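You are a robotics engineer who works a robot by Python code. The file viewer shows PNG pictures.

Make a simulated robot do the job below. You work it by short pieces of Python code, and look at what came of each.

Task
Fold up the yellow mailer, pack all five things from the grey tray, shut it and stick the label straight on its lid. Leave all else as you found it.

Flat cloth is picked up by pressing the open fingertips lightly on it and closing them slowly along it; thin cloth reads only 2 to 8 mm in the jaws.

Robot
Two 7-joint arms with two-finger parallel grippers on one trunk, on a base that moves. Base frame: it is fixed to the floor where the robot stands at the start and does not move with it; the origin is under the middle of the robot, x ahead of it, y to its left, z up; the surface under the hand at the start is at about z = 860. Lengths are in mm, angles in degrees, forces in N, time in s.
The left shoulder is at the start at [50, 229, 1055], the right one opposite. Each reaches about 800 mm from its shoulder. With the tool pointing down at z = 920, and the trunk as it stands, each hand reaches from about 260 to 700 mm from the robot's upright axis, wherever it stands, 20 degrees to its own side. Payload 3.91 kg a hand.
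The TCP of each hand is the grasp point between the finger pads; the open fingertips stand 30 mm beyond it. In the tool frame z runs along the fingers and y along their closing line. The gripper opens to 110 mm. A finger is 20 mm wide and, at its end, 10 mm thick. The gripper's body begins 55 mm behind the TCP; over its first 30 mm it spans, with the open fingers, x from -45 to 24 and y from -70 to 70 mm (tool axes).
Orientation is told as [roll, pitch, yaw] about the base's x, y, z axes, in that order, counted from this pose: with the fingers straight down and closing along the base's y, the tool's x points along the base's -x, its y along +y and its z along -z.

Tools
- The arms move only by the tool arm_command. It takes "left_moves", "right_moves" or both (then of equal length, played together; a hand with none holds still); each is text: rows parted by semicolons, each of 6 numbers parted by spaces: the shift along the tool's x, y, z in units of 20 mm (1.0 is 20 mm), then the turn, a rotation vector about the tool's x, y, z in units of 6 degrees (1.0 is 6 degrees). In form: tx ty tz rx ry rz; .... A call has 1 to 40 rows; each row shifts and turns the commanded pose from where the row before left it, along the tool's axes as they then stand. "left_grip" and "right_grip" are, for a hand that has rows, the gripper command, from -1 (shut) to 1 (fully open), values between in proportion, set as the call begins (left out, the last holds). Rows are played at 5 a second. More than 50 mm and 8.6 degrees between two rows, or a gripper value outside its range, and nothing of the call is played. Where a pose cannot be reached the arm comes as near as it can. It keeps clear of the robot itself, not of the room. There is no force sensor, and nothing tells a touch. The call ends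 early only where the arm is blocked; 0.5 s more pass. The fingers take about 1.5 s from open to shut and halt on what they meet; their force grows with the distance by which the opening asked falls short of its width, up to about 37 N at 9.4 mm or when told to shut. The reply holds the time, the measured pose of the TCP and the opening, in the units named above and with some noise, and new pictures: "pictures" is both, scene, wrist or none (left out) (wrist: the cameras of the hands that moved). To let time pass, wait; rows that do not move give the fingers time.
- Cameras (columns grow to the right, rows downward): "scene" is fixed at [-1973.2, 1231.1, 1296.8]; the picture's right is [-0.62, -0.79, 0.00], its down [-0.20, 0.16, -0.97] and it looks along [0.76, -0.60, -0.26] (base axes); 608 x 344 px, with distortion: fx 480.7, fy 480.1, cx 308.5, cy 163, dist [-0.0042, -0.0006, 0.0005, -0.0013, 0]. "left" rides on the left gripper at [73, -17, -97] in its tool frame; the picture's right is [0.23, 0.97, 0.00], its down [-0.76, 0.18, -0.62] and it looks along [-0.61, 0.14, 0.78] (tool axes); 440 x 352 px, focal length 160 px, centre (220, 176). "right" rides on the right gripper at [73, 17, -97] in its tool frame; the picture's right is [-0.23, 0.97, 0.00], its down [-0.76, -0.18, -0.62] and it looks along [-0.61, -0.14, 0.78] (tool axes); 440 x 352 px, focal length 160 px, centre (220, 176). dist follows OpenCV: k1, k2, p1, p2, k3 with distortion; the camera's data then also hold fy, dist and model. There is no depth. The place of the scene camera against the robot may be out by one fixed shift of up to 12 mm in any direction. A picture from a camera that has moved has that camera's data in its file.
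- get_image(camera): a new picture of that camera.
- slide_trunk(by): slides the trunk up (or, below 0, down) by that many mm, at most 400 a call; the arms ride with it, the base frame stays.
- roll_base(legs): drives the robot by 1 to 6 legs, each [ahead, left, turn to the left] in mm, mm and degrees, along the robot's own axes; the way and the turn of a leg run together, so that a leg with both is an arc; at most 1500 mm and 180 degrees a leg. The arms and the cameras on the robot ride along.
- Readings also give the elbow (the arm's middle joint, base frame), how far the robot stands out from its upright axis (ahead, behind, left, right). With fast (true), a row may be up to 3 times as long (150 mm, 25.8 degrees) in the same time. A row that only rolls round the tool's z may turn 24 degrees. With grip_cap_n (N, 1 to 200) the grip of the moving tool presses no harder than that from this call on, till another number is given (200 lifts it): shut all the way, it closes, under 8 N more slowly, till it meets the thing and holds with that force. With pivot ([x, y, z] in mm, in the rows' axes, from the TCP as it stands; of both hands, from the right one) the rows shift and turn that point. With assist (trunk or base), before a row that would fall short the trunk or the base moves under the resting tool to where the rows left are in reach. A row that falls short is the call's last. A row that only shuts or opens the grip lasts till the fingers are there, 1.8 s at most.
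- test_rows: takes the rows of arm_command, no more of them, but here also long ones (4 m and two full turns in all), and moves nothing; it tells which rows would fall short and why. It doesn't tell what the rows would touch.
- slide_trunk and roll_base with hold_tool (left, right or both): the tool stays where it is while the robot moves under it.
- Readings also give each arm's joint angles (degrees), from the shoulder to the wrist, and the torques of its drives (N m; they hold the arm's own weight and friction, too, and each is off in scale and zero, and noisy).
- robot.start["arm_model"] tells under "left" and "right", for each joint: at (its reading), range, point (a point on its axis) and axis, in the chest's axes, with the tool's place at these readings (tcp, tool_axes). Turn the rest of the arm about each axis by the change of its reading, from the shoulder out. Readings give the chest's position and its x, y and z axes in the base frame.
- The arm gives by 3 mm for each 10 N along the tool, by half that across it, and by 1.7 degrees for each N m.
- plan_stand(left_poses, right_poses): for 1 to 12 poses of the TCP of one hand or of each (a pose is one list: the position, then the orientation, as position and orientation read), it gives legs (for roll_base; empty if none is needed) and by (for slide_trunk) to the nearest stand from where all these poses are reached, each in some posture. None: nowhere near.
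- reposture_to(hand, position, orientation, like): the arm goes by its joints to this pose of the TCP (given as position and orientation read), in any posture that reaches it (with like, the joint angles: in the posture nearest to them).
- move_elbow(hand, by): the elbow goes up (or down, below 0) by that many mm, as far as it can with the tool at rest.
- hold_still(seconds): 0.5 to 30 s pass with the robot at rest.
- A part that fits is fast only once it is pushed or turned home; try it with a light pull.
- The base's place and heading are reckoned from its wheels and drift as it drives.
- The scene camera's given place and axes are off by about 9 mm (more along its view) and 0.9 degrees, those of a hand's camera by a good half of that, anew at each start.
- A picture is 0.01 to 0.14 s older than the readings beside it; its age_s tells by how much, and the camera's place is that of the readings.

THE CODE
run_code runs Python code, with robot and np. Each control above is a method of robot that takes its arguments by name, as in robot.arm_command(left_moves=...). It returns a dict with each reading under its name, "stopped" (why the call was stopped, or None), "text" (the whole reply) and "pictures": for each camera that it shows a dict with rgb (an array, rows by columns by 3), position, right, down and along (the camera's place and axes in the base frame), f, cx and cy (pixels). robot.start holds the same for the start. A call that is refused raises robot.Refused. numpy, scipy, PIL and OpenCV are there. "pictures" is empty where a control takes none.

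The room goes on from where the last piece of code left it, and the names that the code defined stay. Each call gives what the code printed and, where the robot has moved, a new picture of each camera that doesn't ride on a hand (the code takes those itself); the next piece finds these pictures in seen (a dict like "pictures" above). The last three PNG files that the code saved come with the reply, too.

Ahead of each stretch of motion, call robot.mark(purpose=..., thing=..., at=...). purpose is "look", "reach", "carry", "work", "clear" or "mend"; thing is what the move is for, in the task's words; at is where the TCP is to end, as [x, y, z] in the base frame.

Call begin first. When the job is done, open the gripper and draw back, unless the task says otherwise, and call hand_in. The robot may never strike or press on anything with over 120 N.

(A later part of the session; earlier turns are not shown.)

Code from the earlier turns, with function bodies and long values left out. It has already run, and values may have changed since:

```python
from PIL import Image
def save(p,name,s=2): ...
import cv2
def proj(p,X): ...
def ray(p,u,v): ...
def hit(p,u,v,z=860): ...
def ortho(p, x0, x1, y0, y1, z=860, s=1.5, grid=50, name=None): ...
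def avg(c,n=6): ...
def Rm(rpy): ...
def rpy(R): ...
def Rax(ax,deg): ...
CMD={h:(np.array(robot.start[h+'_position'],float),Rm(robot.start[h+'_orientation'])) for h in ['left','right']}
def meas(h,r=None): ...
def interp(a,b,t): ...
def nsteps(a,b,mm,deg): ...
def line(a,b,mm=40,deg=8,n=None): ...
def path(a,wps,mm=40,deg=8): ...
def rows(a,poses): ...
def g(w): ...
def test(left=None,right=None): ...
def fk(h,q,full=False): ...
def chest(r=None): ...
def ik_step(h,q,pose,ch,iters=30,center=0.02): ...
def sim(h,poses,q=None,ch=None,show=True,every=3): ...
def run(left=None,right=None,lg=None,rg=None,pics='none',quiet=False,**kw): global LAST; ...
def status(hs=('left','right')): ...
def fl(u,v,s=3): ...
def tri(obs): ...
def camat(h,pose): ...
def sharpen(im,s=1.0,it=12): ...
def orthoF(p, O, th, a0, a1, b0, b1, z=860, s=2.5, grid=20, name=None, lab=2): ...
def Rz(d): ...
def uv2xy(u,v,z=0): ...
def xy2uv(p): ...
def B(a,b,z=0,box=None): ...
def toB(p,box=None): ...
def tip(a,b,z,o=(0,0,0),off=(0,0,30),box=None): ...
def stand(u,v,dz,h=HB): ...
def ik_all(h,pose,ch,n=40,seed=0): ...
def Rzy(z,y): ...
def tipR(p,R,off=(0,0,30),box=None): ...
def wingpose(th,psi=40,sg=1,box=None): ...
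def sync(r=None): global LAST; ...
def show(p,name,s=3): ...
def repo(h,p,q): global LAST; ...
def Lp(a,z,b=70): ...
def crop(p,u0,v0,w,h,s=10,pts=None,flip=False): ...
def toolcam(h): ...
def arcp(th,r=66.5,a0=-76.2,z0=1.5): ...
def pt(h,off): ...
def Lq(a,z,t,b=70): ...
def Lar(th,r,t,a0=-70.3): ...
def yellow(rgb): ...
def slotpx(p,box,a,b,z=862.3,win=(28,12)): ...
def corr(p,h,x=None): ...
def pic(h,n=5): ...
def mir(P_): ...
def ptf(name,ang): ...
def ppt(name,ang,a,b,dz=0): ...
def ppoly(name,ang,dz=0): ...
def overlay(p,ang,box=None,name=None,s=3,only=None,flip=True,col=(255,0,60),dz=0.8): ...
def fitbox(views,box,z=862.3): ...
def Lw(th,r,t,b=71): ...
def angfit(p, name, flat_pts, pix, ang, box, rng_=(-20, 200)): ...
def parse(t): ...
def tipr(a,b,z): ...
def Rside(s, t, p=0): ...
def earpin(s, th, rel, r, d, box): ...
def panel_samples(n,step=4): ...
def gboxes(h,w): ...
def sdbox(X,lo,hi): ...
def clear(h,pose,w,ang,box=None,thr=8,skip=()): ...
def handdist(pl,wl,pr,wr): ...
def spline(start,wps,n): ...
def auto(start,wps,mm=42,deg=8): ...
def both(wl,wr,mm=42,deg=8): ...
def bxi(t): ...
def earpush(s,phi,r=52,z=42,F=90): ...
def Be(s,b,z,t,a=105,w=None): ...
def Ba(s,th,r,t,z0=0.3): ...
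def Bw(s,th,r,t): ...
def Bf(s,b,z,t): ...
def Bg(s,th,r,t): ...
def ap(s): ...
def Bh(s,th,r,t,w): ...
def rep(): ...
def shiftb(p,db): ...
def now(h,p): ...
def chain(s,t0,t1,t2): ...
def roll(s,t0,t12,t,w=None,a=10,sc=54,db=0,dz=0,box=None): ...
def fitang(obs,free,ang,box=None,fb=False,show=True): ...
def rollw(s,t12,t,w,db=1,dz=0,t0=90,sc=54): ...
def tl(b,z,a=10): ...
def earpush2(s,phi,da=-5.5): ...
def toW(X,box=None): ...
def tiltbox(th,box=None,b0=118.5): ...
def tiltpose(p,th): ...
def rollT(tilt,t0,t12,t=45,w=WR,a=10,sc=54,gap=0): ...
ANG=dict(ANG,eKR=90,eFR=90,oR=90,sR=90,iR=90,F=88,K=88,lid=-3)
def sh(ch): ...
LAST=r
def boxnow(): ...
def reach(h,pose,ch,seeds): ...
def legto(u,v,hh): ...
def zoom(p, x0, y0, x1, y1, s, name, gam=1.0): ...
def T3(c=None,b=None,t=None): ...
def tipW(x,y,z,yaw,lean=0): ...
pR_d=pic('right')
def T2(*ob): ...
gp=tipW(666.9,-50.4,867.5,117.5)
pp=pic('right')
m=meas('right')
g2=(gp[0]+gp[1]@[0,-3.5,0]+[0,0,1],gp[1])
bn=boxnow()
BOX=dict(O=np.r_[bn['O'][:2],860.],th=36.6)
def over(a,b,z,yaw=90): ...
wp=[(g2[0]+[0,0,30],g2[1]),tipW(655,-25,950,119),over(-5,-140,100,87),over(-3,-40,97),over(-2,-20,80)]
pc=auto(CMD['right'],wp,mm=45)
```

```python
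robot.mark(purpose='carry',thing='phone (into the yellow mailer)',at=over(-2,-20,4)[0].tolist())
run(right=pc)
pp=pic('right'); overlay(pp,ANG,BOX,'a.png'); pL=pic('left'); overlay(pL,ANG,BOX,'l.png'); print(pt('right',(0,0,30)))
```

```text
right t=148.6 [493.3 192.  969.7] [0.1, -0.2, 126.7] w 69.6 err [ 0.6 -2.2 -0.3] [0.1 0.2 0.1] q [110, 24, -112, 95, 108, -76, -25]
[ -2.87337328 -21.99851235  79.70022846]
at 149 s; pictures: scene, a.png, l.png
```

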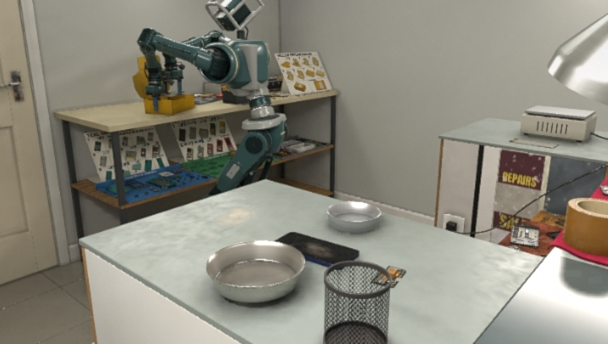

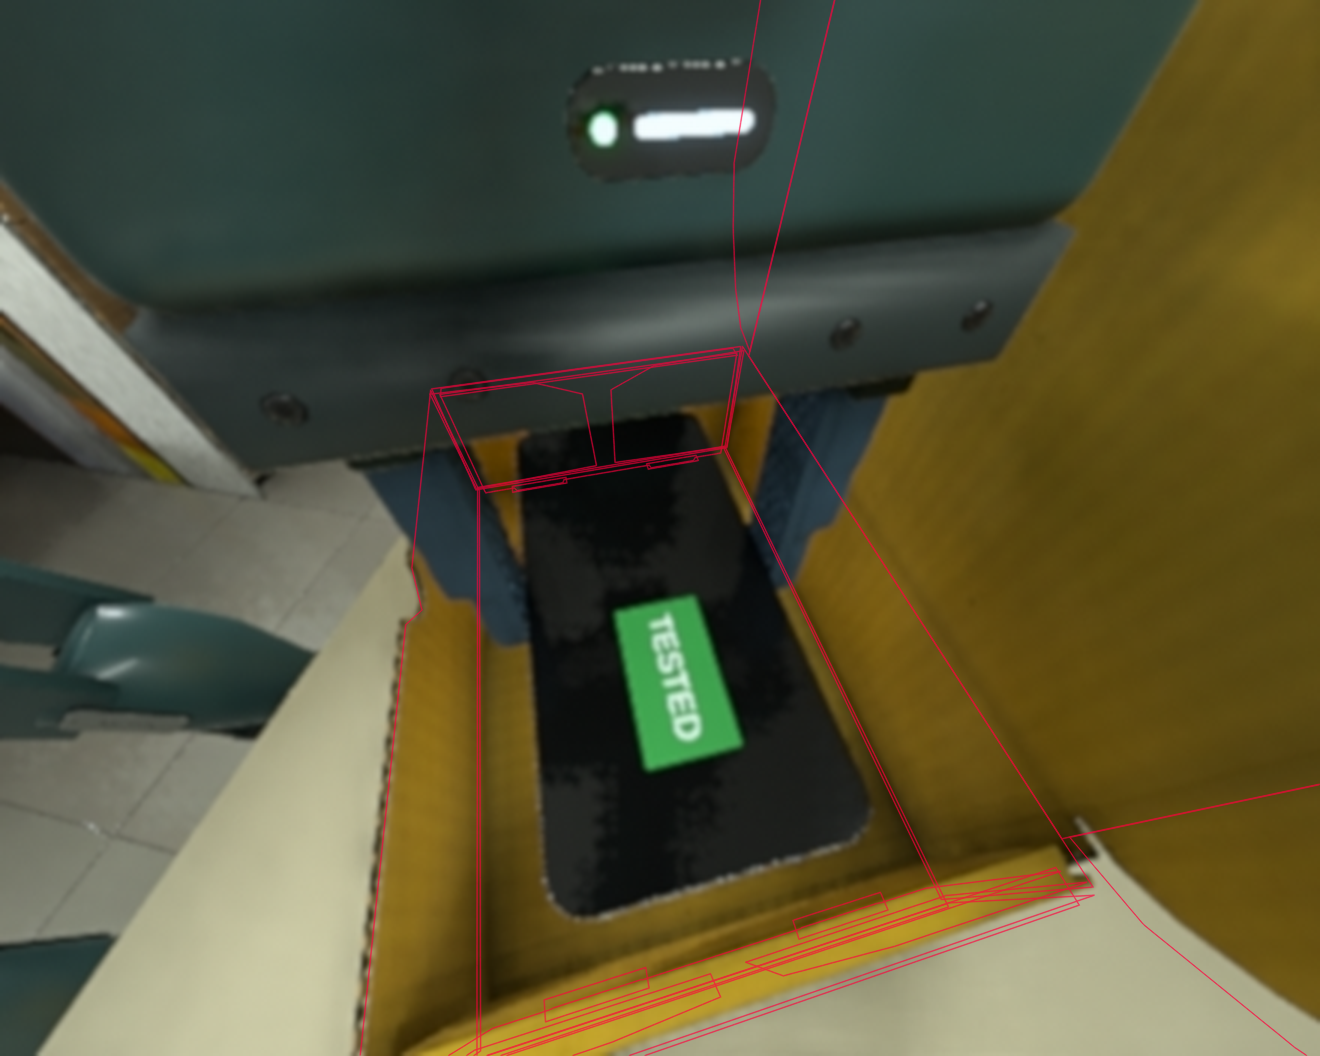

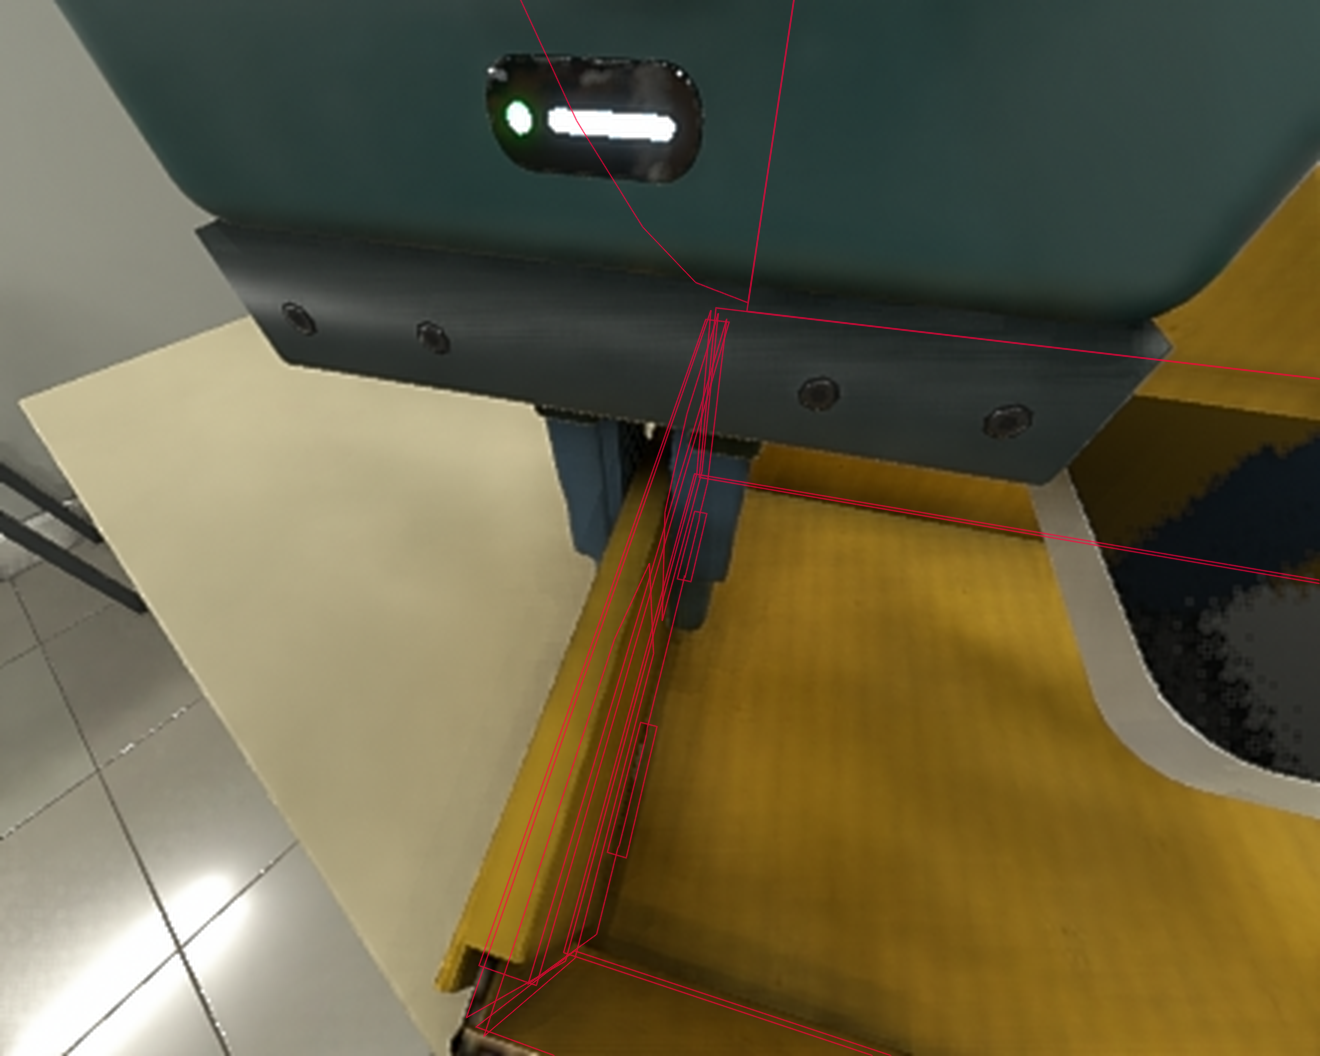

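```python
run(right=[over(-1.5,-18,50),over(-1,-17,22),over(-1,-17,9),over(-1,-17,4.5)])
print(pt('right',(0,0,30)))
robot.mark(purpose='clear',thing='phone',at=over(-1,-17,4.5)[0].tolist())
run(right=[over(-1,-17,4.5)],rg=90,grip_cap_n=200)
pp=pic('right'); overlay(pp,ANG,BOX,'a.png')
pre=tipW(788.3,11,915,118)
pc=auto(CMD['right'],[over(-2,-19,60),over(-4,-60,97),over(-4,-160,102,88),over(35,-265,92,85),pre],mm=47)
for p in pc: print(toB(p[0]+p[1]@[0,0,30]).round(0),clear('right',p,90,ANG,thr=8),handdist(CMD['left'],9,p,90))
_=test(right=pc+[tipW(788.3,11,866,118)])
```

```text
right t=149.7 [492.7 195.9 893.4] [0.1, -0.3, 126.7] w 69.6 err [ 1.  -1.3 -1.1] [0.2 0.3 0.1] q [103, 22, -116, 94, 101, -68, -23]
[ -1.02987814 -18.45743006   3.40045692]
right t=150.5 [492.7 196.  893.5] [0.1, -0.3, 126.7] w 89.4 err [ 1.  -1.2 -1. ] [0.2 0.3 0.1] q [103, 22, -116, 94, 101, -68, -23]
[ -1. -18.  38.] [] 16.4
[ -3. -27.  76.] [] 27.9
[ -4. -67.  98.] [] 70.8
[  -7. -111.  101.] [] 114.5
[  -5. -156.  102.] [] 158.1
[   4. -200.  100.] [] 199.7
[  20. -243.   96.] [] 239.5
[  45. -275.   89.] [] 268.5
[  75. -303.   79.] [] 294.2
[ 109. -330.   64.] [] 320.0
[ 126. -343.   55.] [] 332.8
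every row is in reach
at 151 s; pictures: scene, a.png
```

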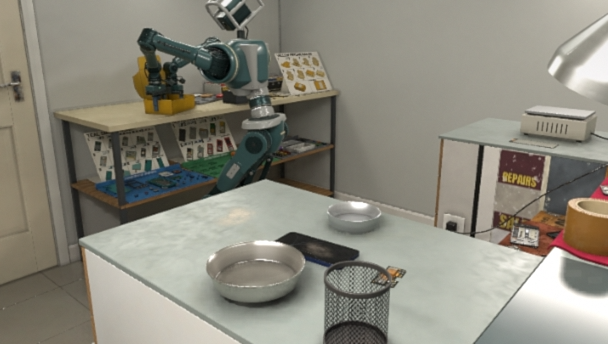

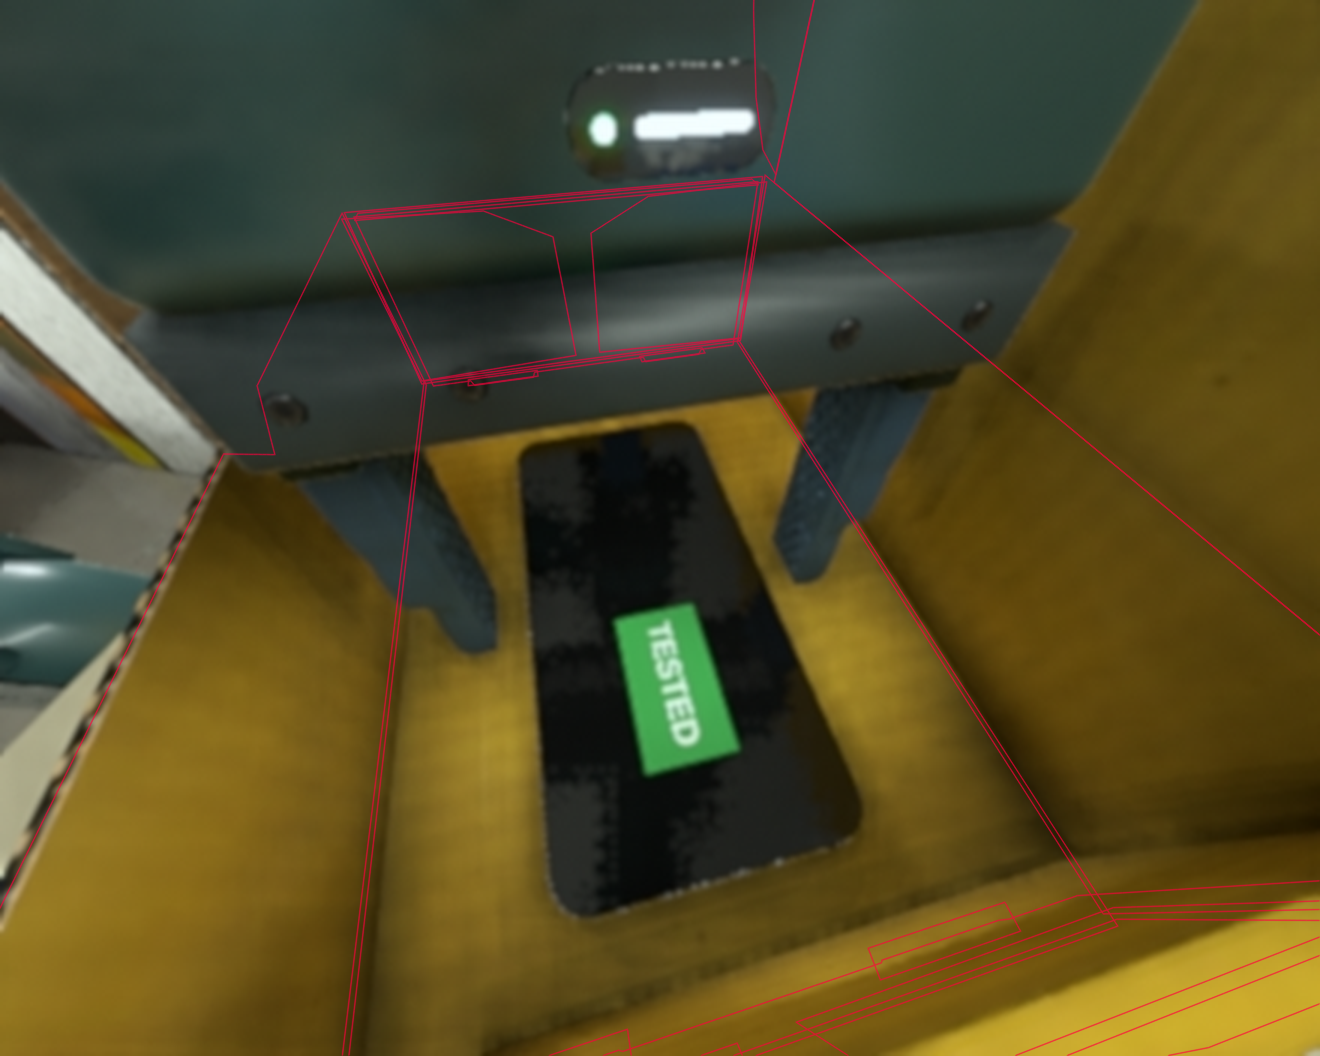

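```python
pq=pic('right',12)
def boxortho(p,a0,a1,b0,b1,z,s=5,name=None,gam=0.7,box=None,st=10,stretch=False):
    A_=a1-np.arange(int((a1-a0)*s))/s; B_=b1-np.arange(int((b1-b0)*s))/s
    AA,BB=np.meshgrid(A_,B_,indexing='ij'); uv,zz=proj(p,toW(np.stack([AA,BB,np.full_like(AA,z)],-1),box)); uv[zz<=1]=-100
    im=cv2.remap(p['rgb'].astype(np.float32),uv[...,0].astype(np.float32),uv[...,1].astype(np.float32),cv2.INTER_CUBIC)
    if stretch:
        v=im[im.sum(-1)>0]; lo,hi=np.percentile(v[:,:2],[1,92]); im=(im-lo)/(hi-lo)*230+10
    im=np.ascontiguousarray((255*(np.clip(im,0,255)/255)**gam).astype(np.uint8))
    for a in range(int(np.ceil(a0/st))*st,int(a1),st):
        r=int((a1-a)*s); cv2.putText(im,str(a),(2,r+4),0,0.4,(255,0,0),1)
        for b in range(int(np.ceil(b0/st))*st,int(b1),st): cv2.circle(im,(int((b1-b)*s),r),1,(0,0,255),-1)
    for b in range(int(np.ceil(b0/st))*st,int(b1),st): cv2.putText(im,str(b),(int((b1-b)*s)-12,12),0,0.4,(255,0,0),1)
    if name: Image.fromarray(im).save(name)
    return im
i1=boxortho(pq,-85,90,-150,-60,2.7,6,stretch=True); i2=boxortho(pq,-85,90,-150,-60,71,6)
Image.fromarray(np.hstack([i1,i2])).save('a.png'); print(toB(pq['position']))
_=zoom(pq,400,750,1320,1056,1.5,'b.png',0.6)
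```

```text
[-14.41197914 -94.43366526 131.31841627]
at 151 s; pictures: a.png, b.png
```

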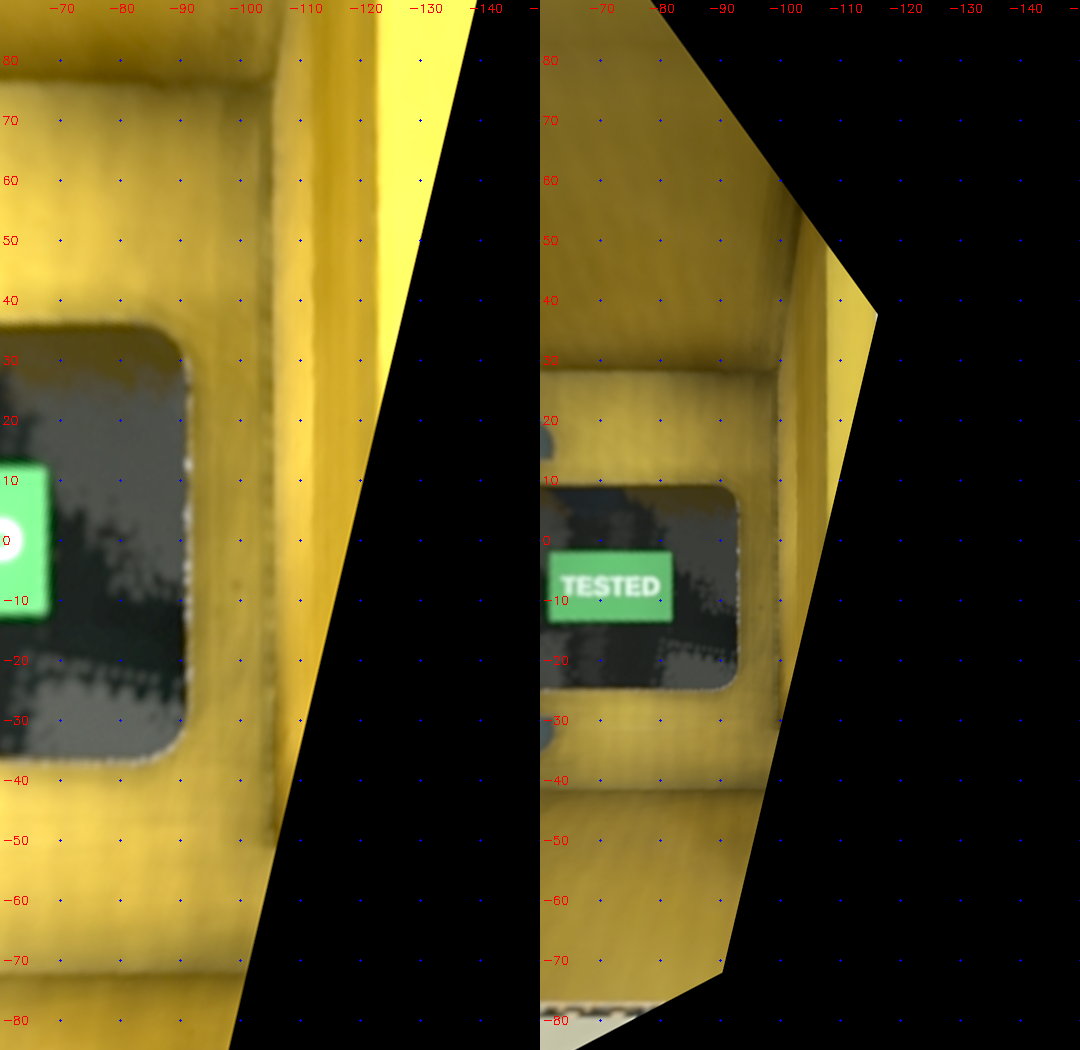

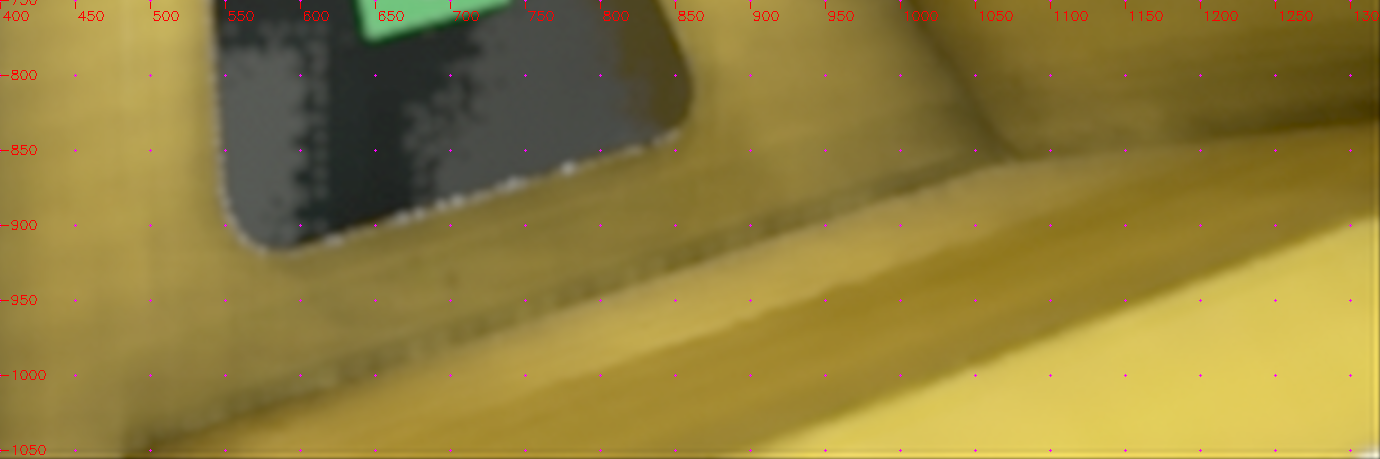

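```python
robot.mark(purpose='reach',thing='screen guard',at=tipW(788.3,11,866,118)[0].tolist())
run(right=pc)
BOX=dict(O=B(2.2,2.5,0),th=BOX['th'])
pR_e=pic('right'); show(pR_e,'a.png'); _=ortho(pR_e,700,960,-200,130,z=872.5,s=3.5,grid=20,name='o.png')
```

```text
right t=153.3 [789.5   9.  945.3] [0.0, -0.3, 118.3] w 89.4 err [ 1.2 -2.   0.3] [0.3 0.1 0.3] q [100, 40, -114, 48, 108, -82, -77]
at 153 s; pictures: scene, a.png, o.png
```

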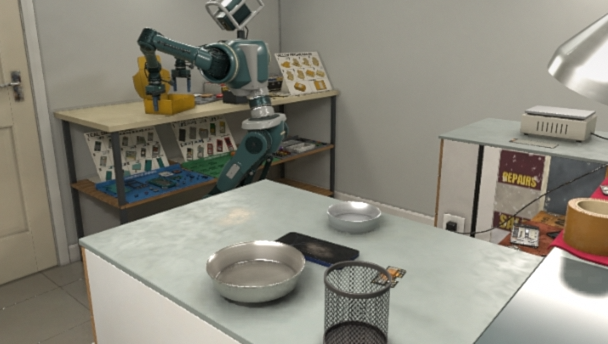

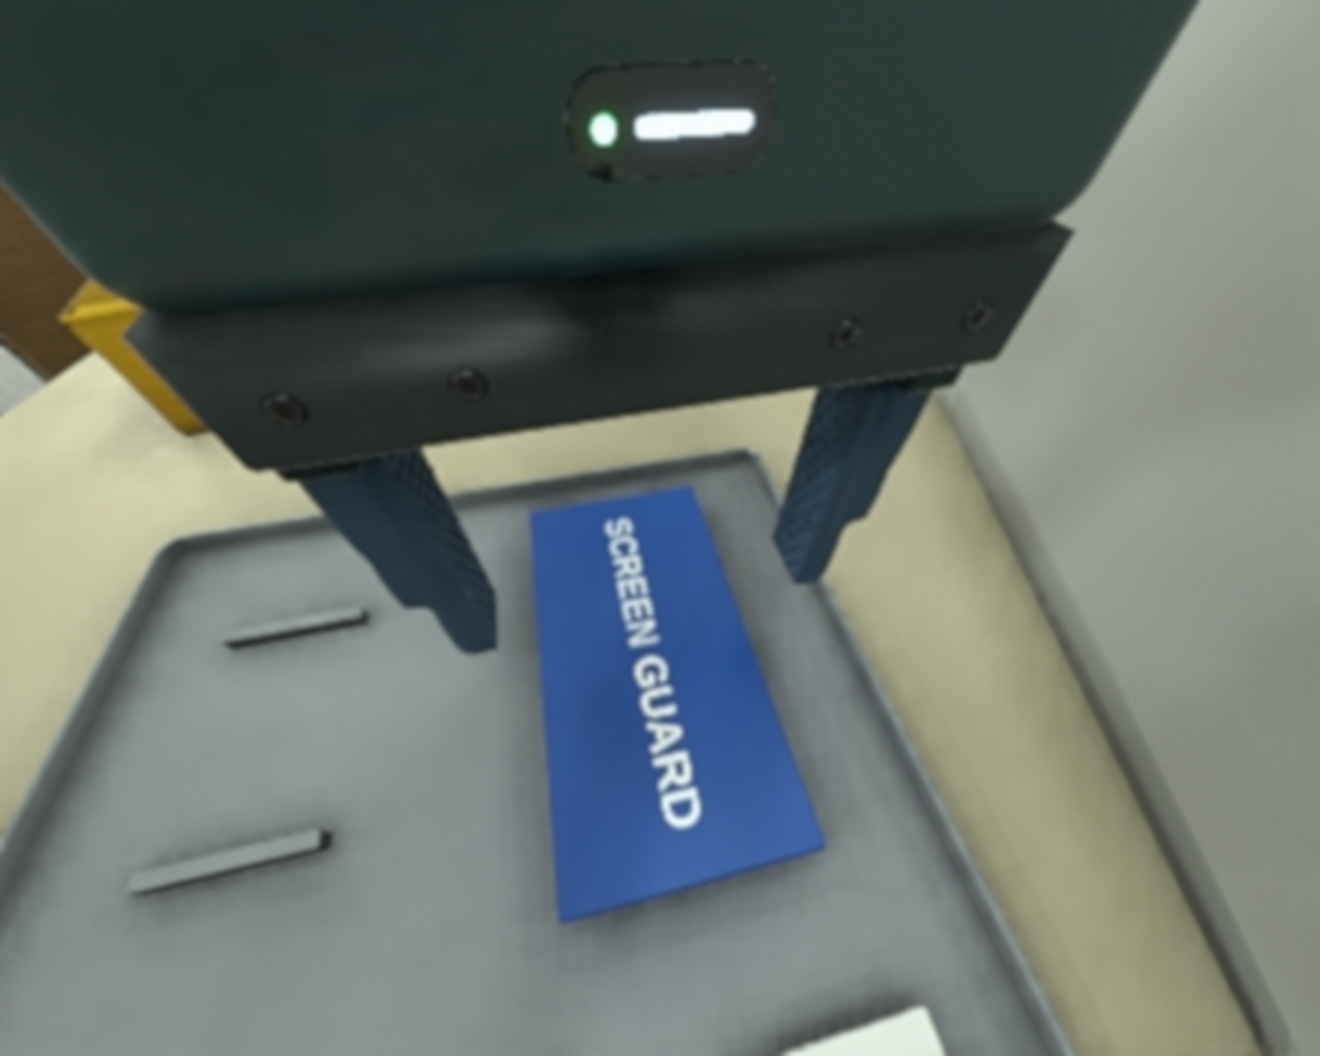

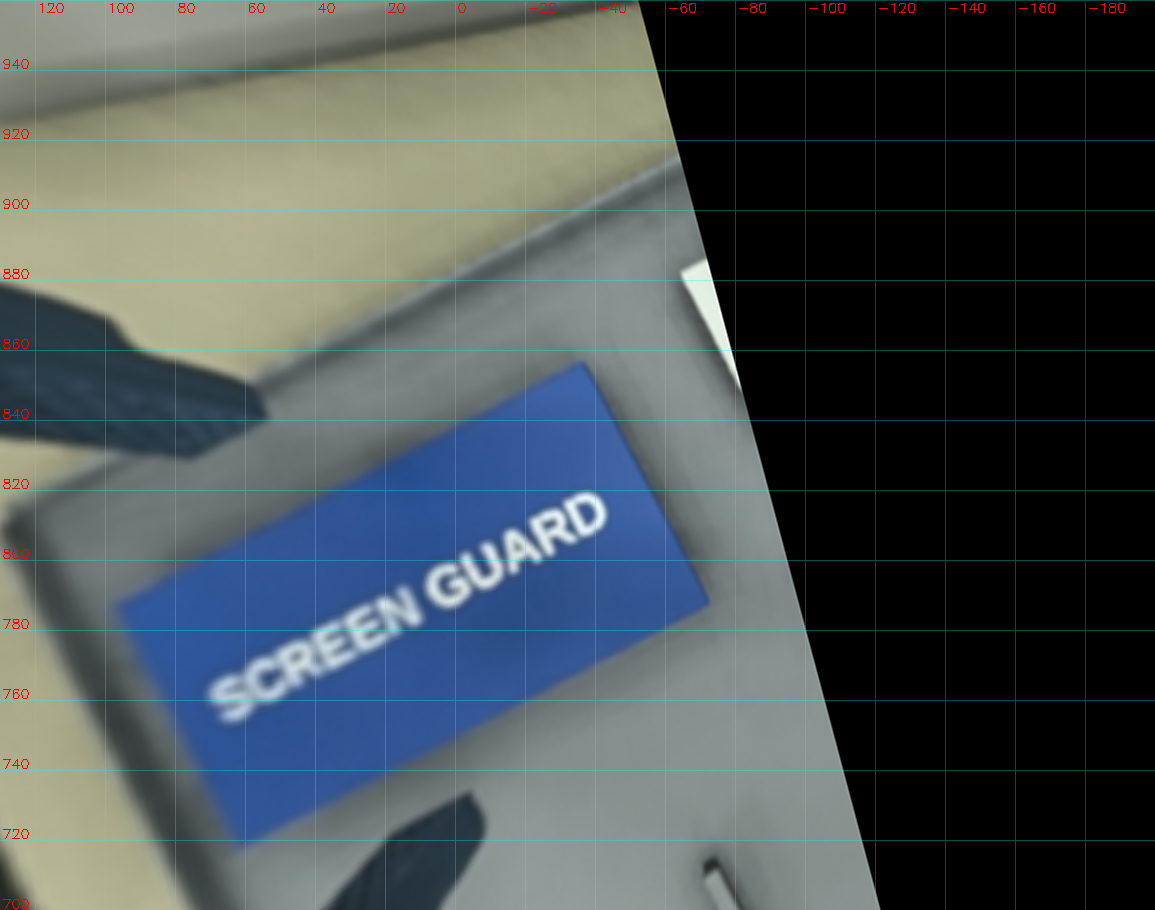

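```python
gp=tipW(787.6,13.2,867,117.4)
run(right=[tipW(787.6,13,893,117.6),tipW(787.6,13.2,874,117.4),gp],rg=94)
pp=pic('right'); show(pp,'a.png')
```

```text
right t=154.4 [788.   10.2 896.6] [-0.2, -0.3, 117.7] w 93.7 err [ 0.4 -3.  -0.4] [ 0.4 -0.   0.3] q [96, 39, -116, 48, 109, -77, -76]
at 154 s; pictures: scene, a.png
```

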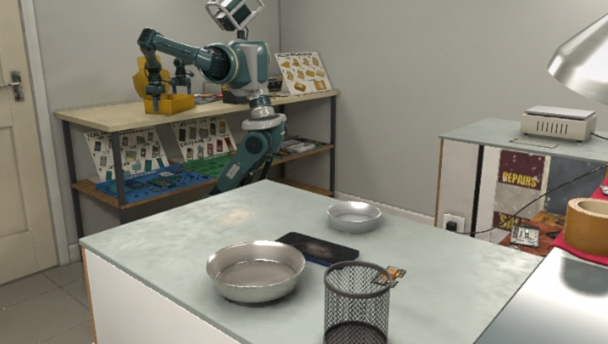

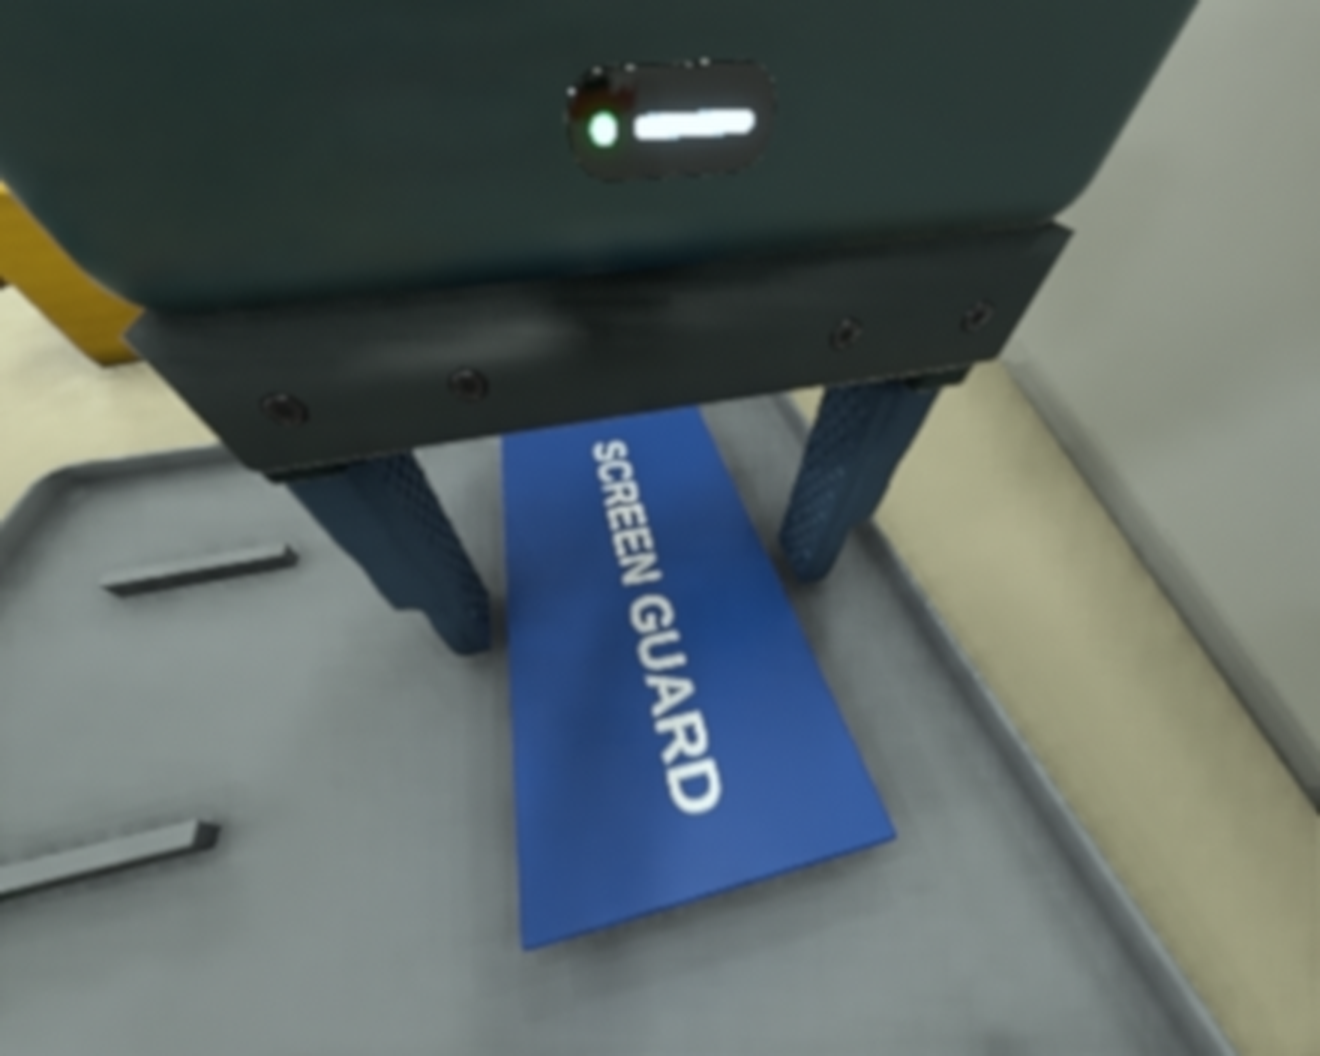

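```python
g2=(gp[0]+[0,0,-1],gp[1])
run(right=[g2,g2],rg=0,grip_cap_n=12)
w=LAST['right_width']
if 74<w<82:
    wp=[(g2[0]+[0,0,28],g2[1]),over(60,-300,80,83),over(5,-205,100,86),over(-5,-130,101,88),over(-4,-42,98),over(-3.5,-20,76),over(-3.2,-18.5,40)]
    pc=auto(CMD['right'],wp,mm=47)
    ok=True
    for p in pc:
        c=clear('right',p,78,ANG,thr=5); print(toB(p[0]+p[1]@[0,0,30]).round(0),c); ok&=not c
    if ok:
        robot.mark(purpose='carry',thing='screen guard (into the yellow mailer)',at=over(-3,-18,10)[0].tolist())
        run(right=pc+[over(-3,-18,20)])
pp=pic('right'); show(pp,'a.png'); print(pt('right',(0,0,30)))
```

```text
right t=156.1 [788.2  12.4 894.2] [-0.2, -0.3, 117.7] w 76.8 err [ 0.6 -0.8 -1.8] [ 0.4 -0.   0.3] q [96, 39, -116, 48, 109, -76, -76]
[ 125. -344.   33.] []
[ 108. -333.   57.] []
[  73. -310.   75.] []
[  46. -287.   86.] []
[  26. -254.   94.] []
[  10. -218.   99.] []
[  -0. -183.  100.] []
[  -4. -145.  101.] []
[  -6. -106.  101.] []
[ -5. -67. 100.] []
[ -4. -33.  94.] []
[ -3. -19.  60.] []
[ -3. -18.  40.] []
right t=159.4 [491.6 198.4 911.2] [-0.2, -0.1, 126.9] w 76.7 err [ 0.6 -0.1  1.2] [ 0.2 -0.1  0.3] q [105, 22, -116, 94, 103, -70, -24]
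[ -2.46533729 -18.39861894  21.20022846]
at 159 s; pictures: scene, a.png
```

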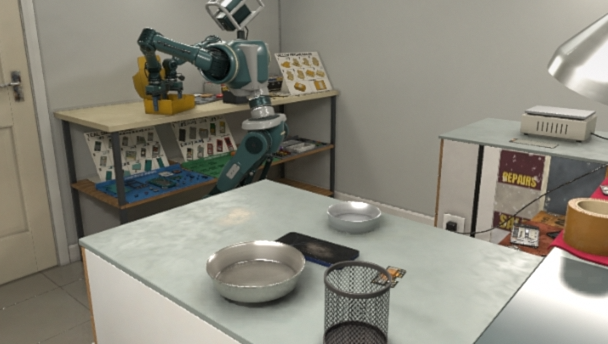

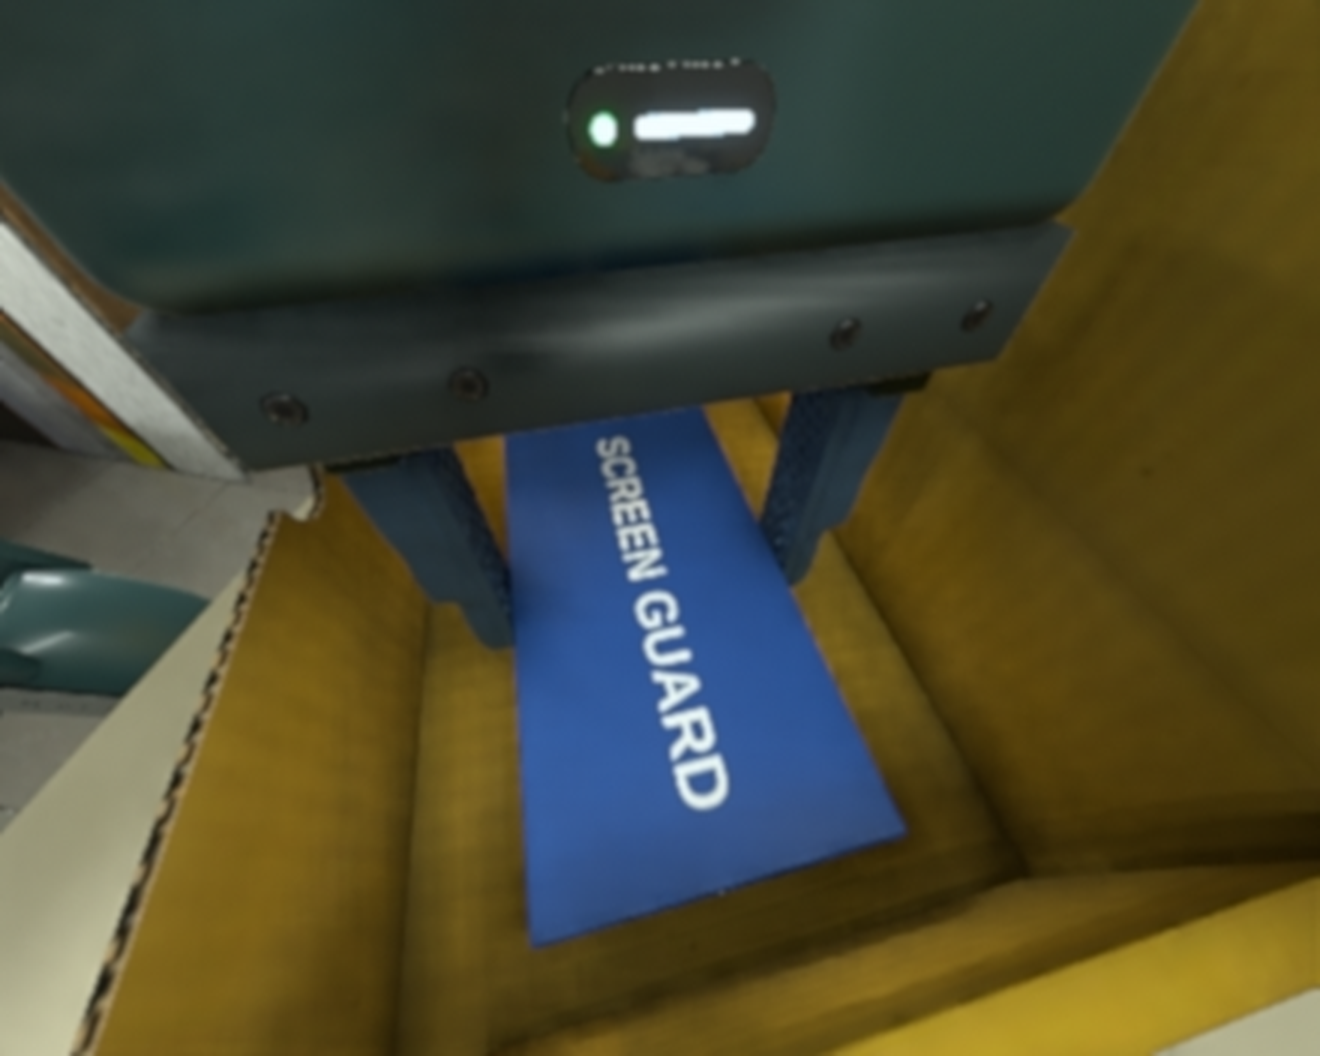

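```python
run(right=[over(-3,-18,11),over(-3,-18,7)]); print(pt('right',(0,0,30)))
robot.mark(purpose='clear',thing='screen guard',at=over(-3,-18,7)[0].tolist())
run(right=[over(-3,-18,7)],rg=92,grip_cap_n=200,quiet=True)
pp=pic('right'); show(pp,'b.png')
pre=tipW(806,-155,922,119.5)
pc=auto(CMD['right'],[over(-4,-21,60),over(-5,-62,97),over(-5,-160,102,88),over(18,-340,92,85),pre],mm=48)
ok=all(not clear('right',p,92,ANG,thr=5) for p in pc); r=test(right=pc+[tipW(806,-155,866,119.5)])
if ok and 'every row' in r['text']:
    robot.mark(purpose='reach',thing='old parts packet',at=tipW(806,-155,866,119.5)[0].tolist())
    run(right=pc)
    pR_f=pic('right'); show(pR_f,'a.png'); _=ortho(pR_f,660,980,-300,-30,z=876.5,s=3.5,grid=20,name='o.png')
```

```text
right t=160.1 [491.  198.1 898.4] [-0.1, -0.1, 126.9] w 76.7 err [ 0.  -0.4  1.4] [ 0.1 -0.   0.3] q [104, 22, -116, 94, 102, -68, -24]
[ -3.17825422 -18.28200317   8.40009139]
every row is in reach
right t=163.8 [ 808.3 -158.7  952. ] [0.2, 0.0, 119.5] w 91.7 err [ 2.3 -3.7  0. ] [-0.1  0.2  0. ] q [106, 59, -120, 54, 106, -83, -92]
at 164 s; pictures: scene, b.png, a.png, o.png
```

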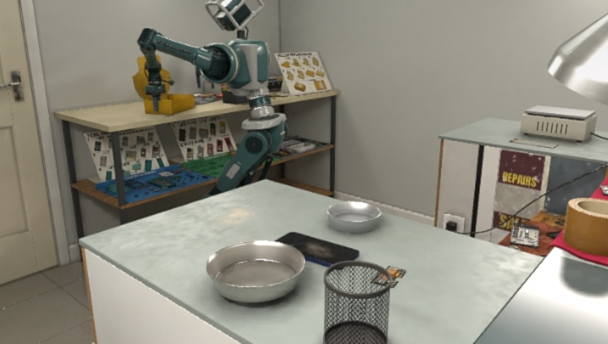

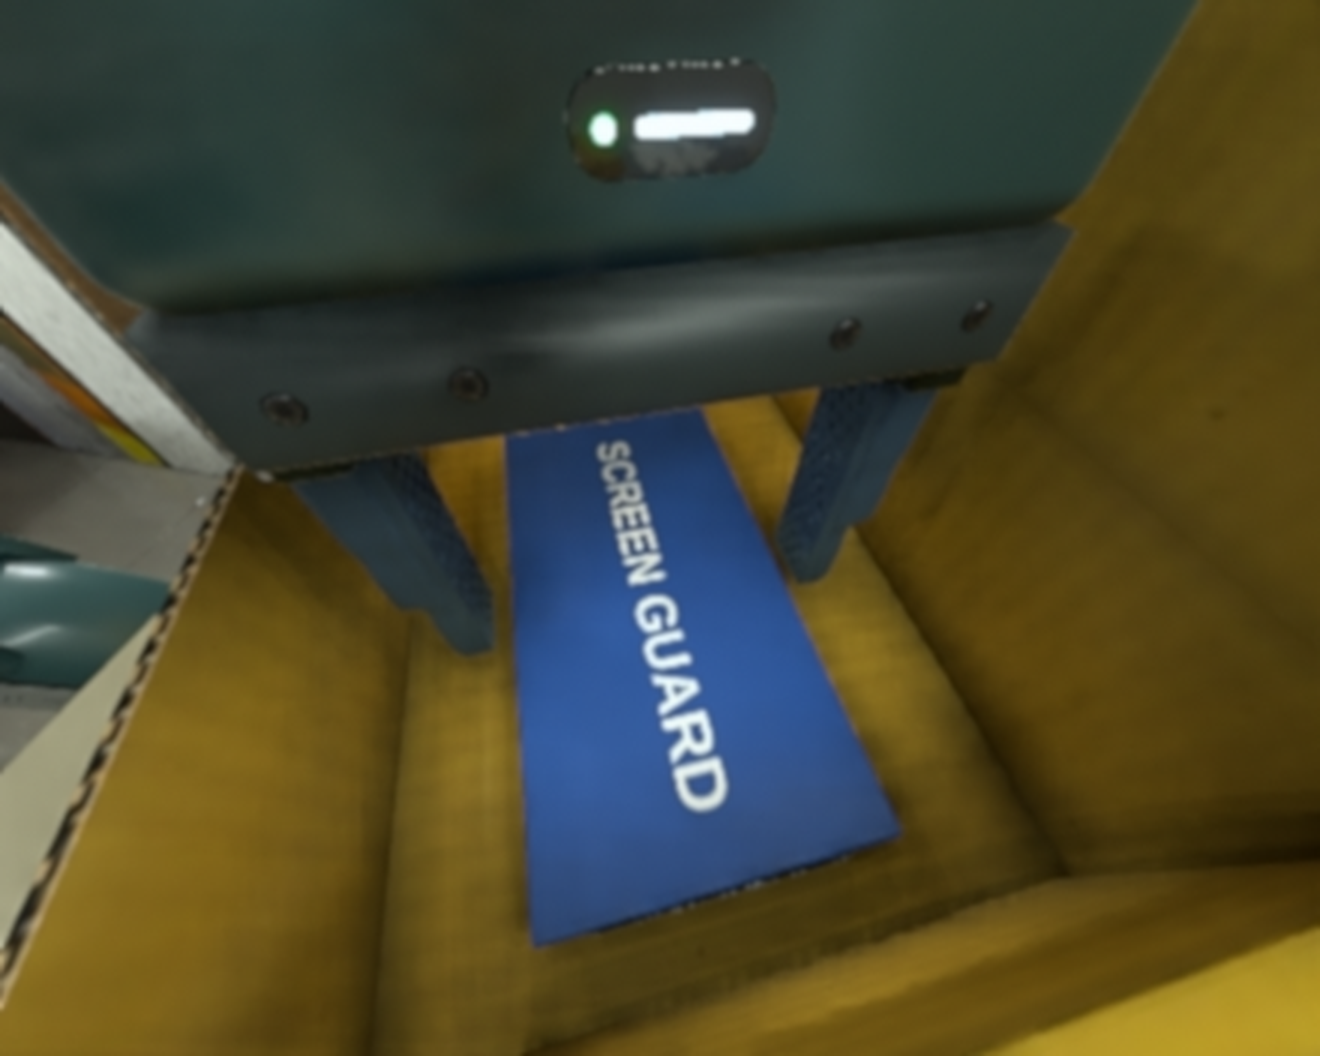

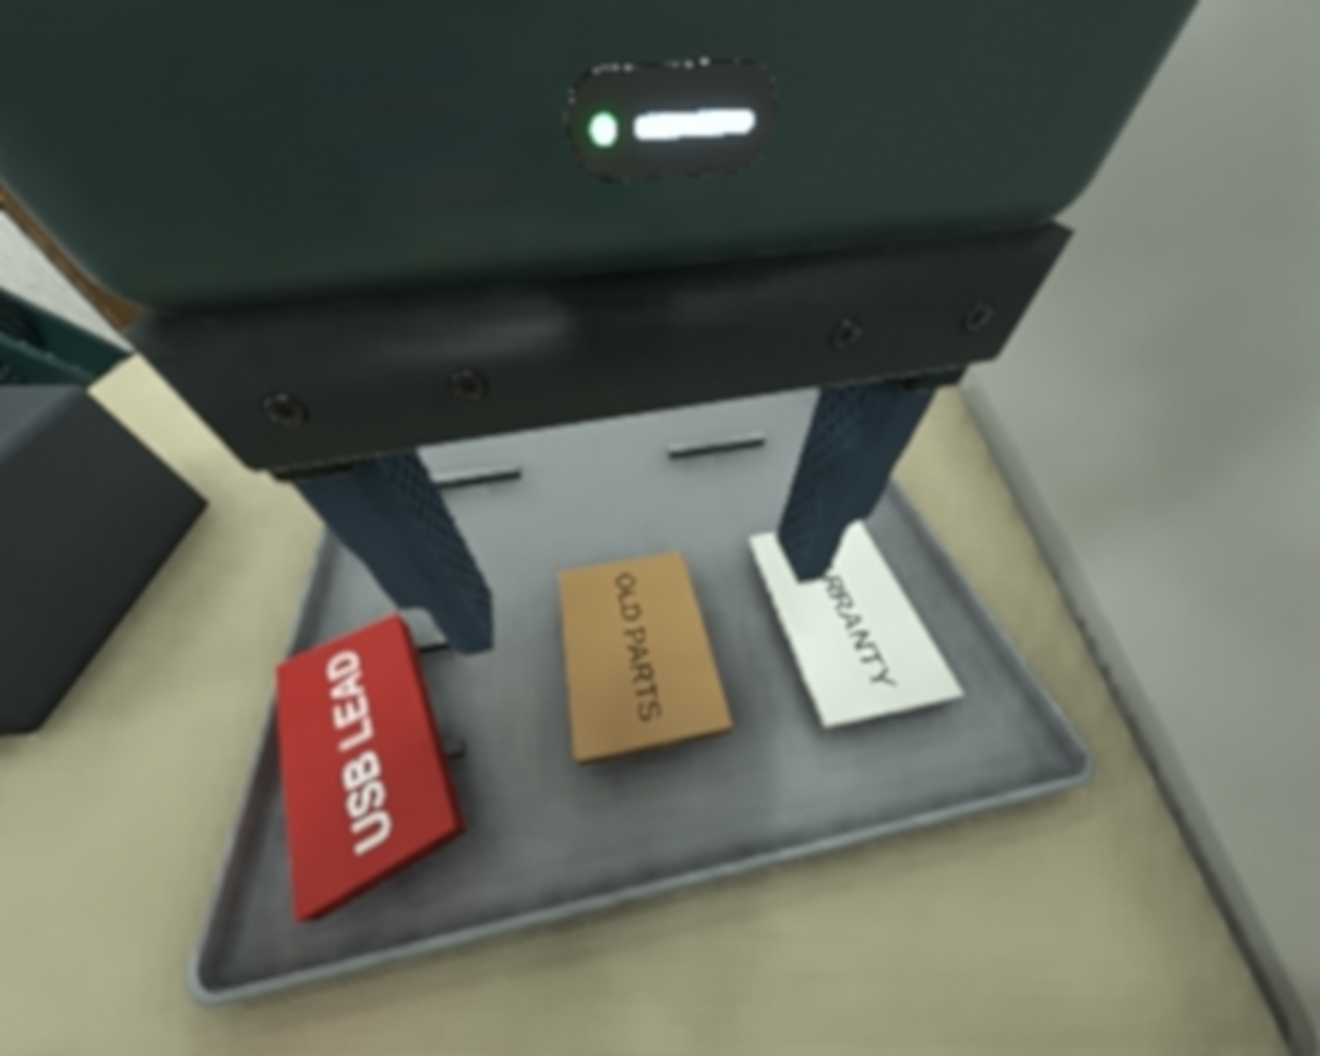

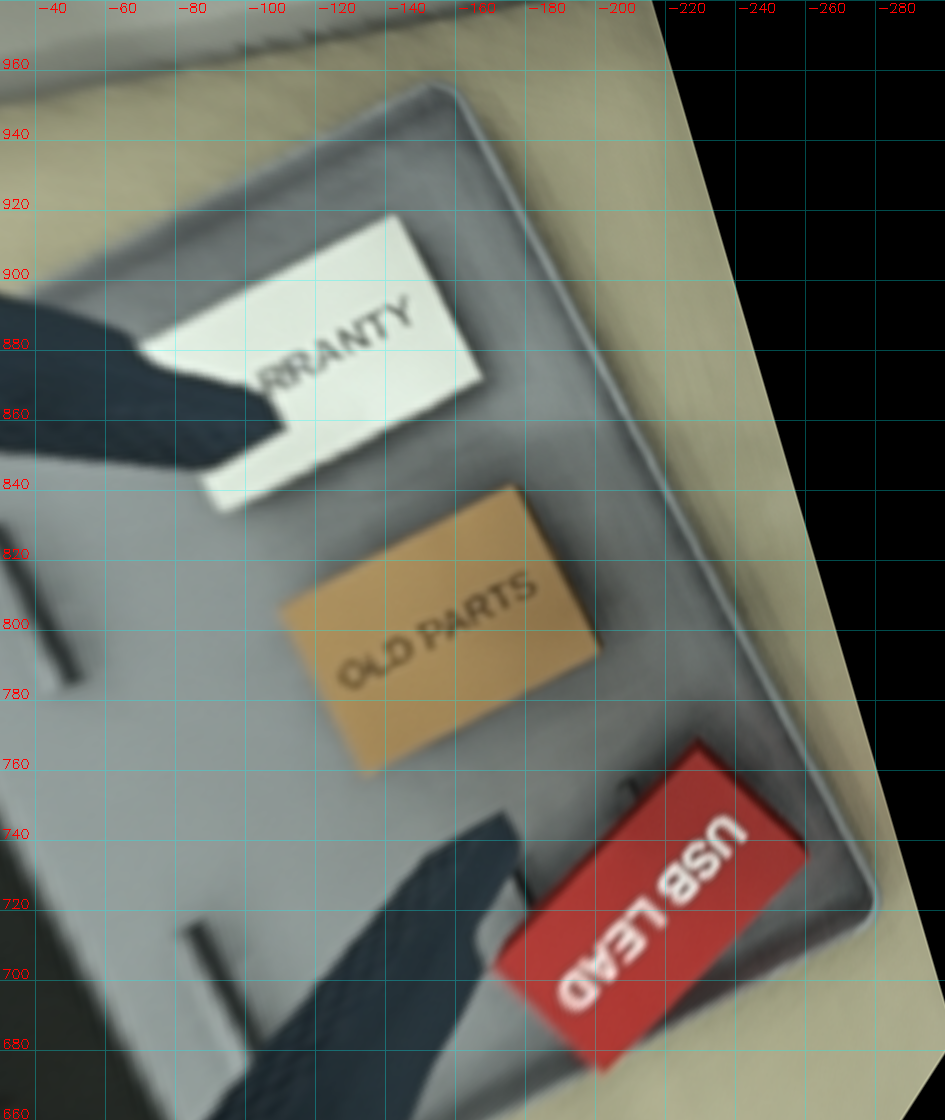

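```python
gp=tipW(799.8,-153,868,118)
run(right=[tipW(801,-153.5,899,118.6),tipW(799.8,-153,877,118),gp],rg=70)
pp=pic('right'); show(pp,'a.png'); pR_g=pp
```

```text
right t=164.9 [ 800.7 -153.9  896.4] [0.1, -0.1, 118.1] w 69.5 err [ 0.9 -0.9 -1.6] [0.  0.1 0.1] q [100, 60, -119, 56, 106, -76, -89]
at 165 s; pictures: scene, a.png
```

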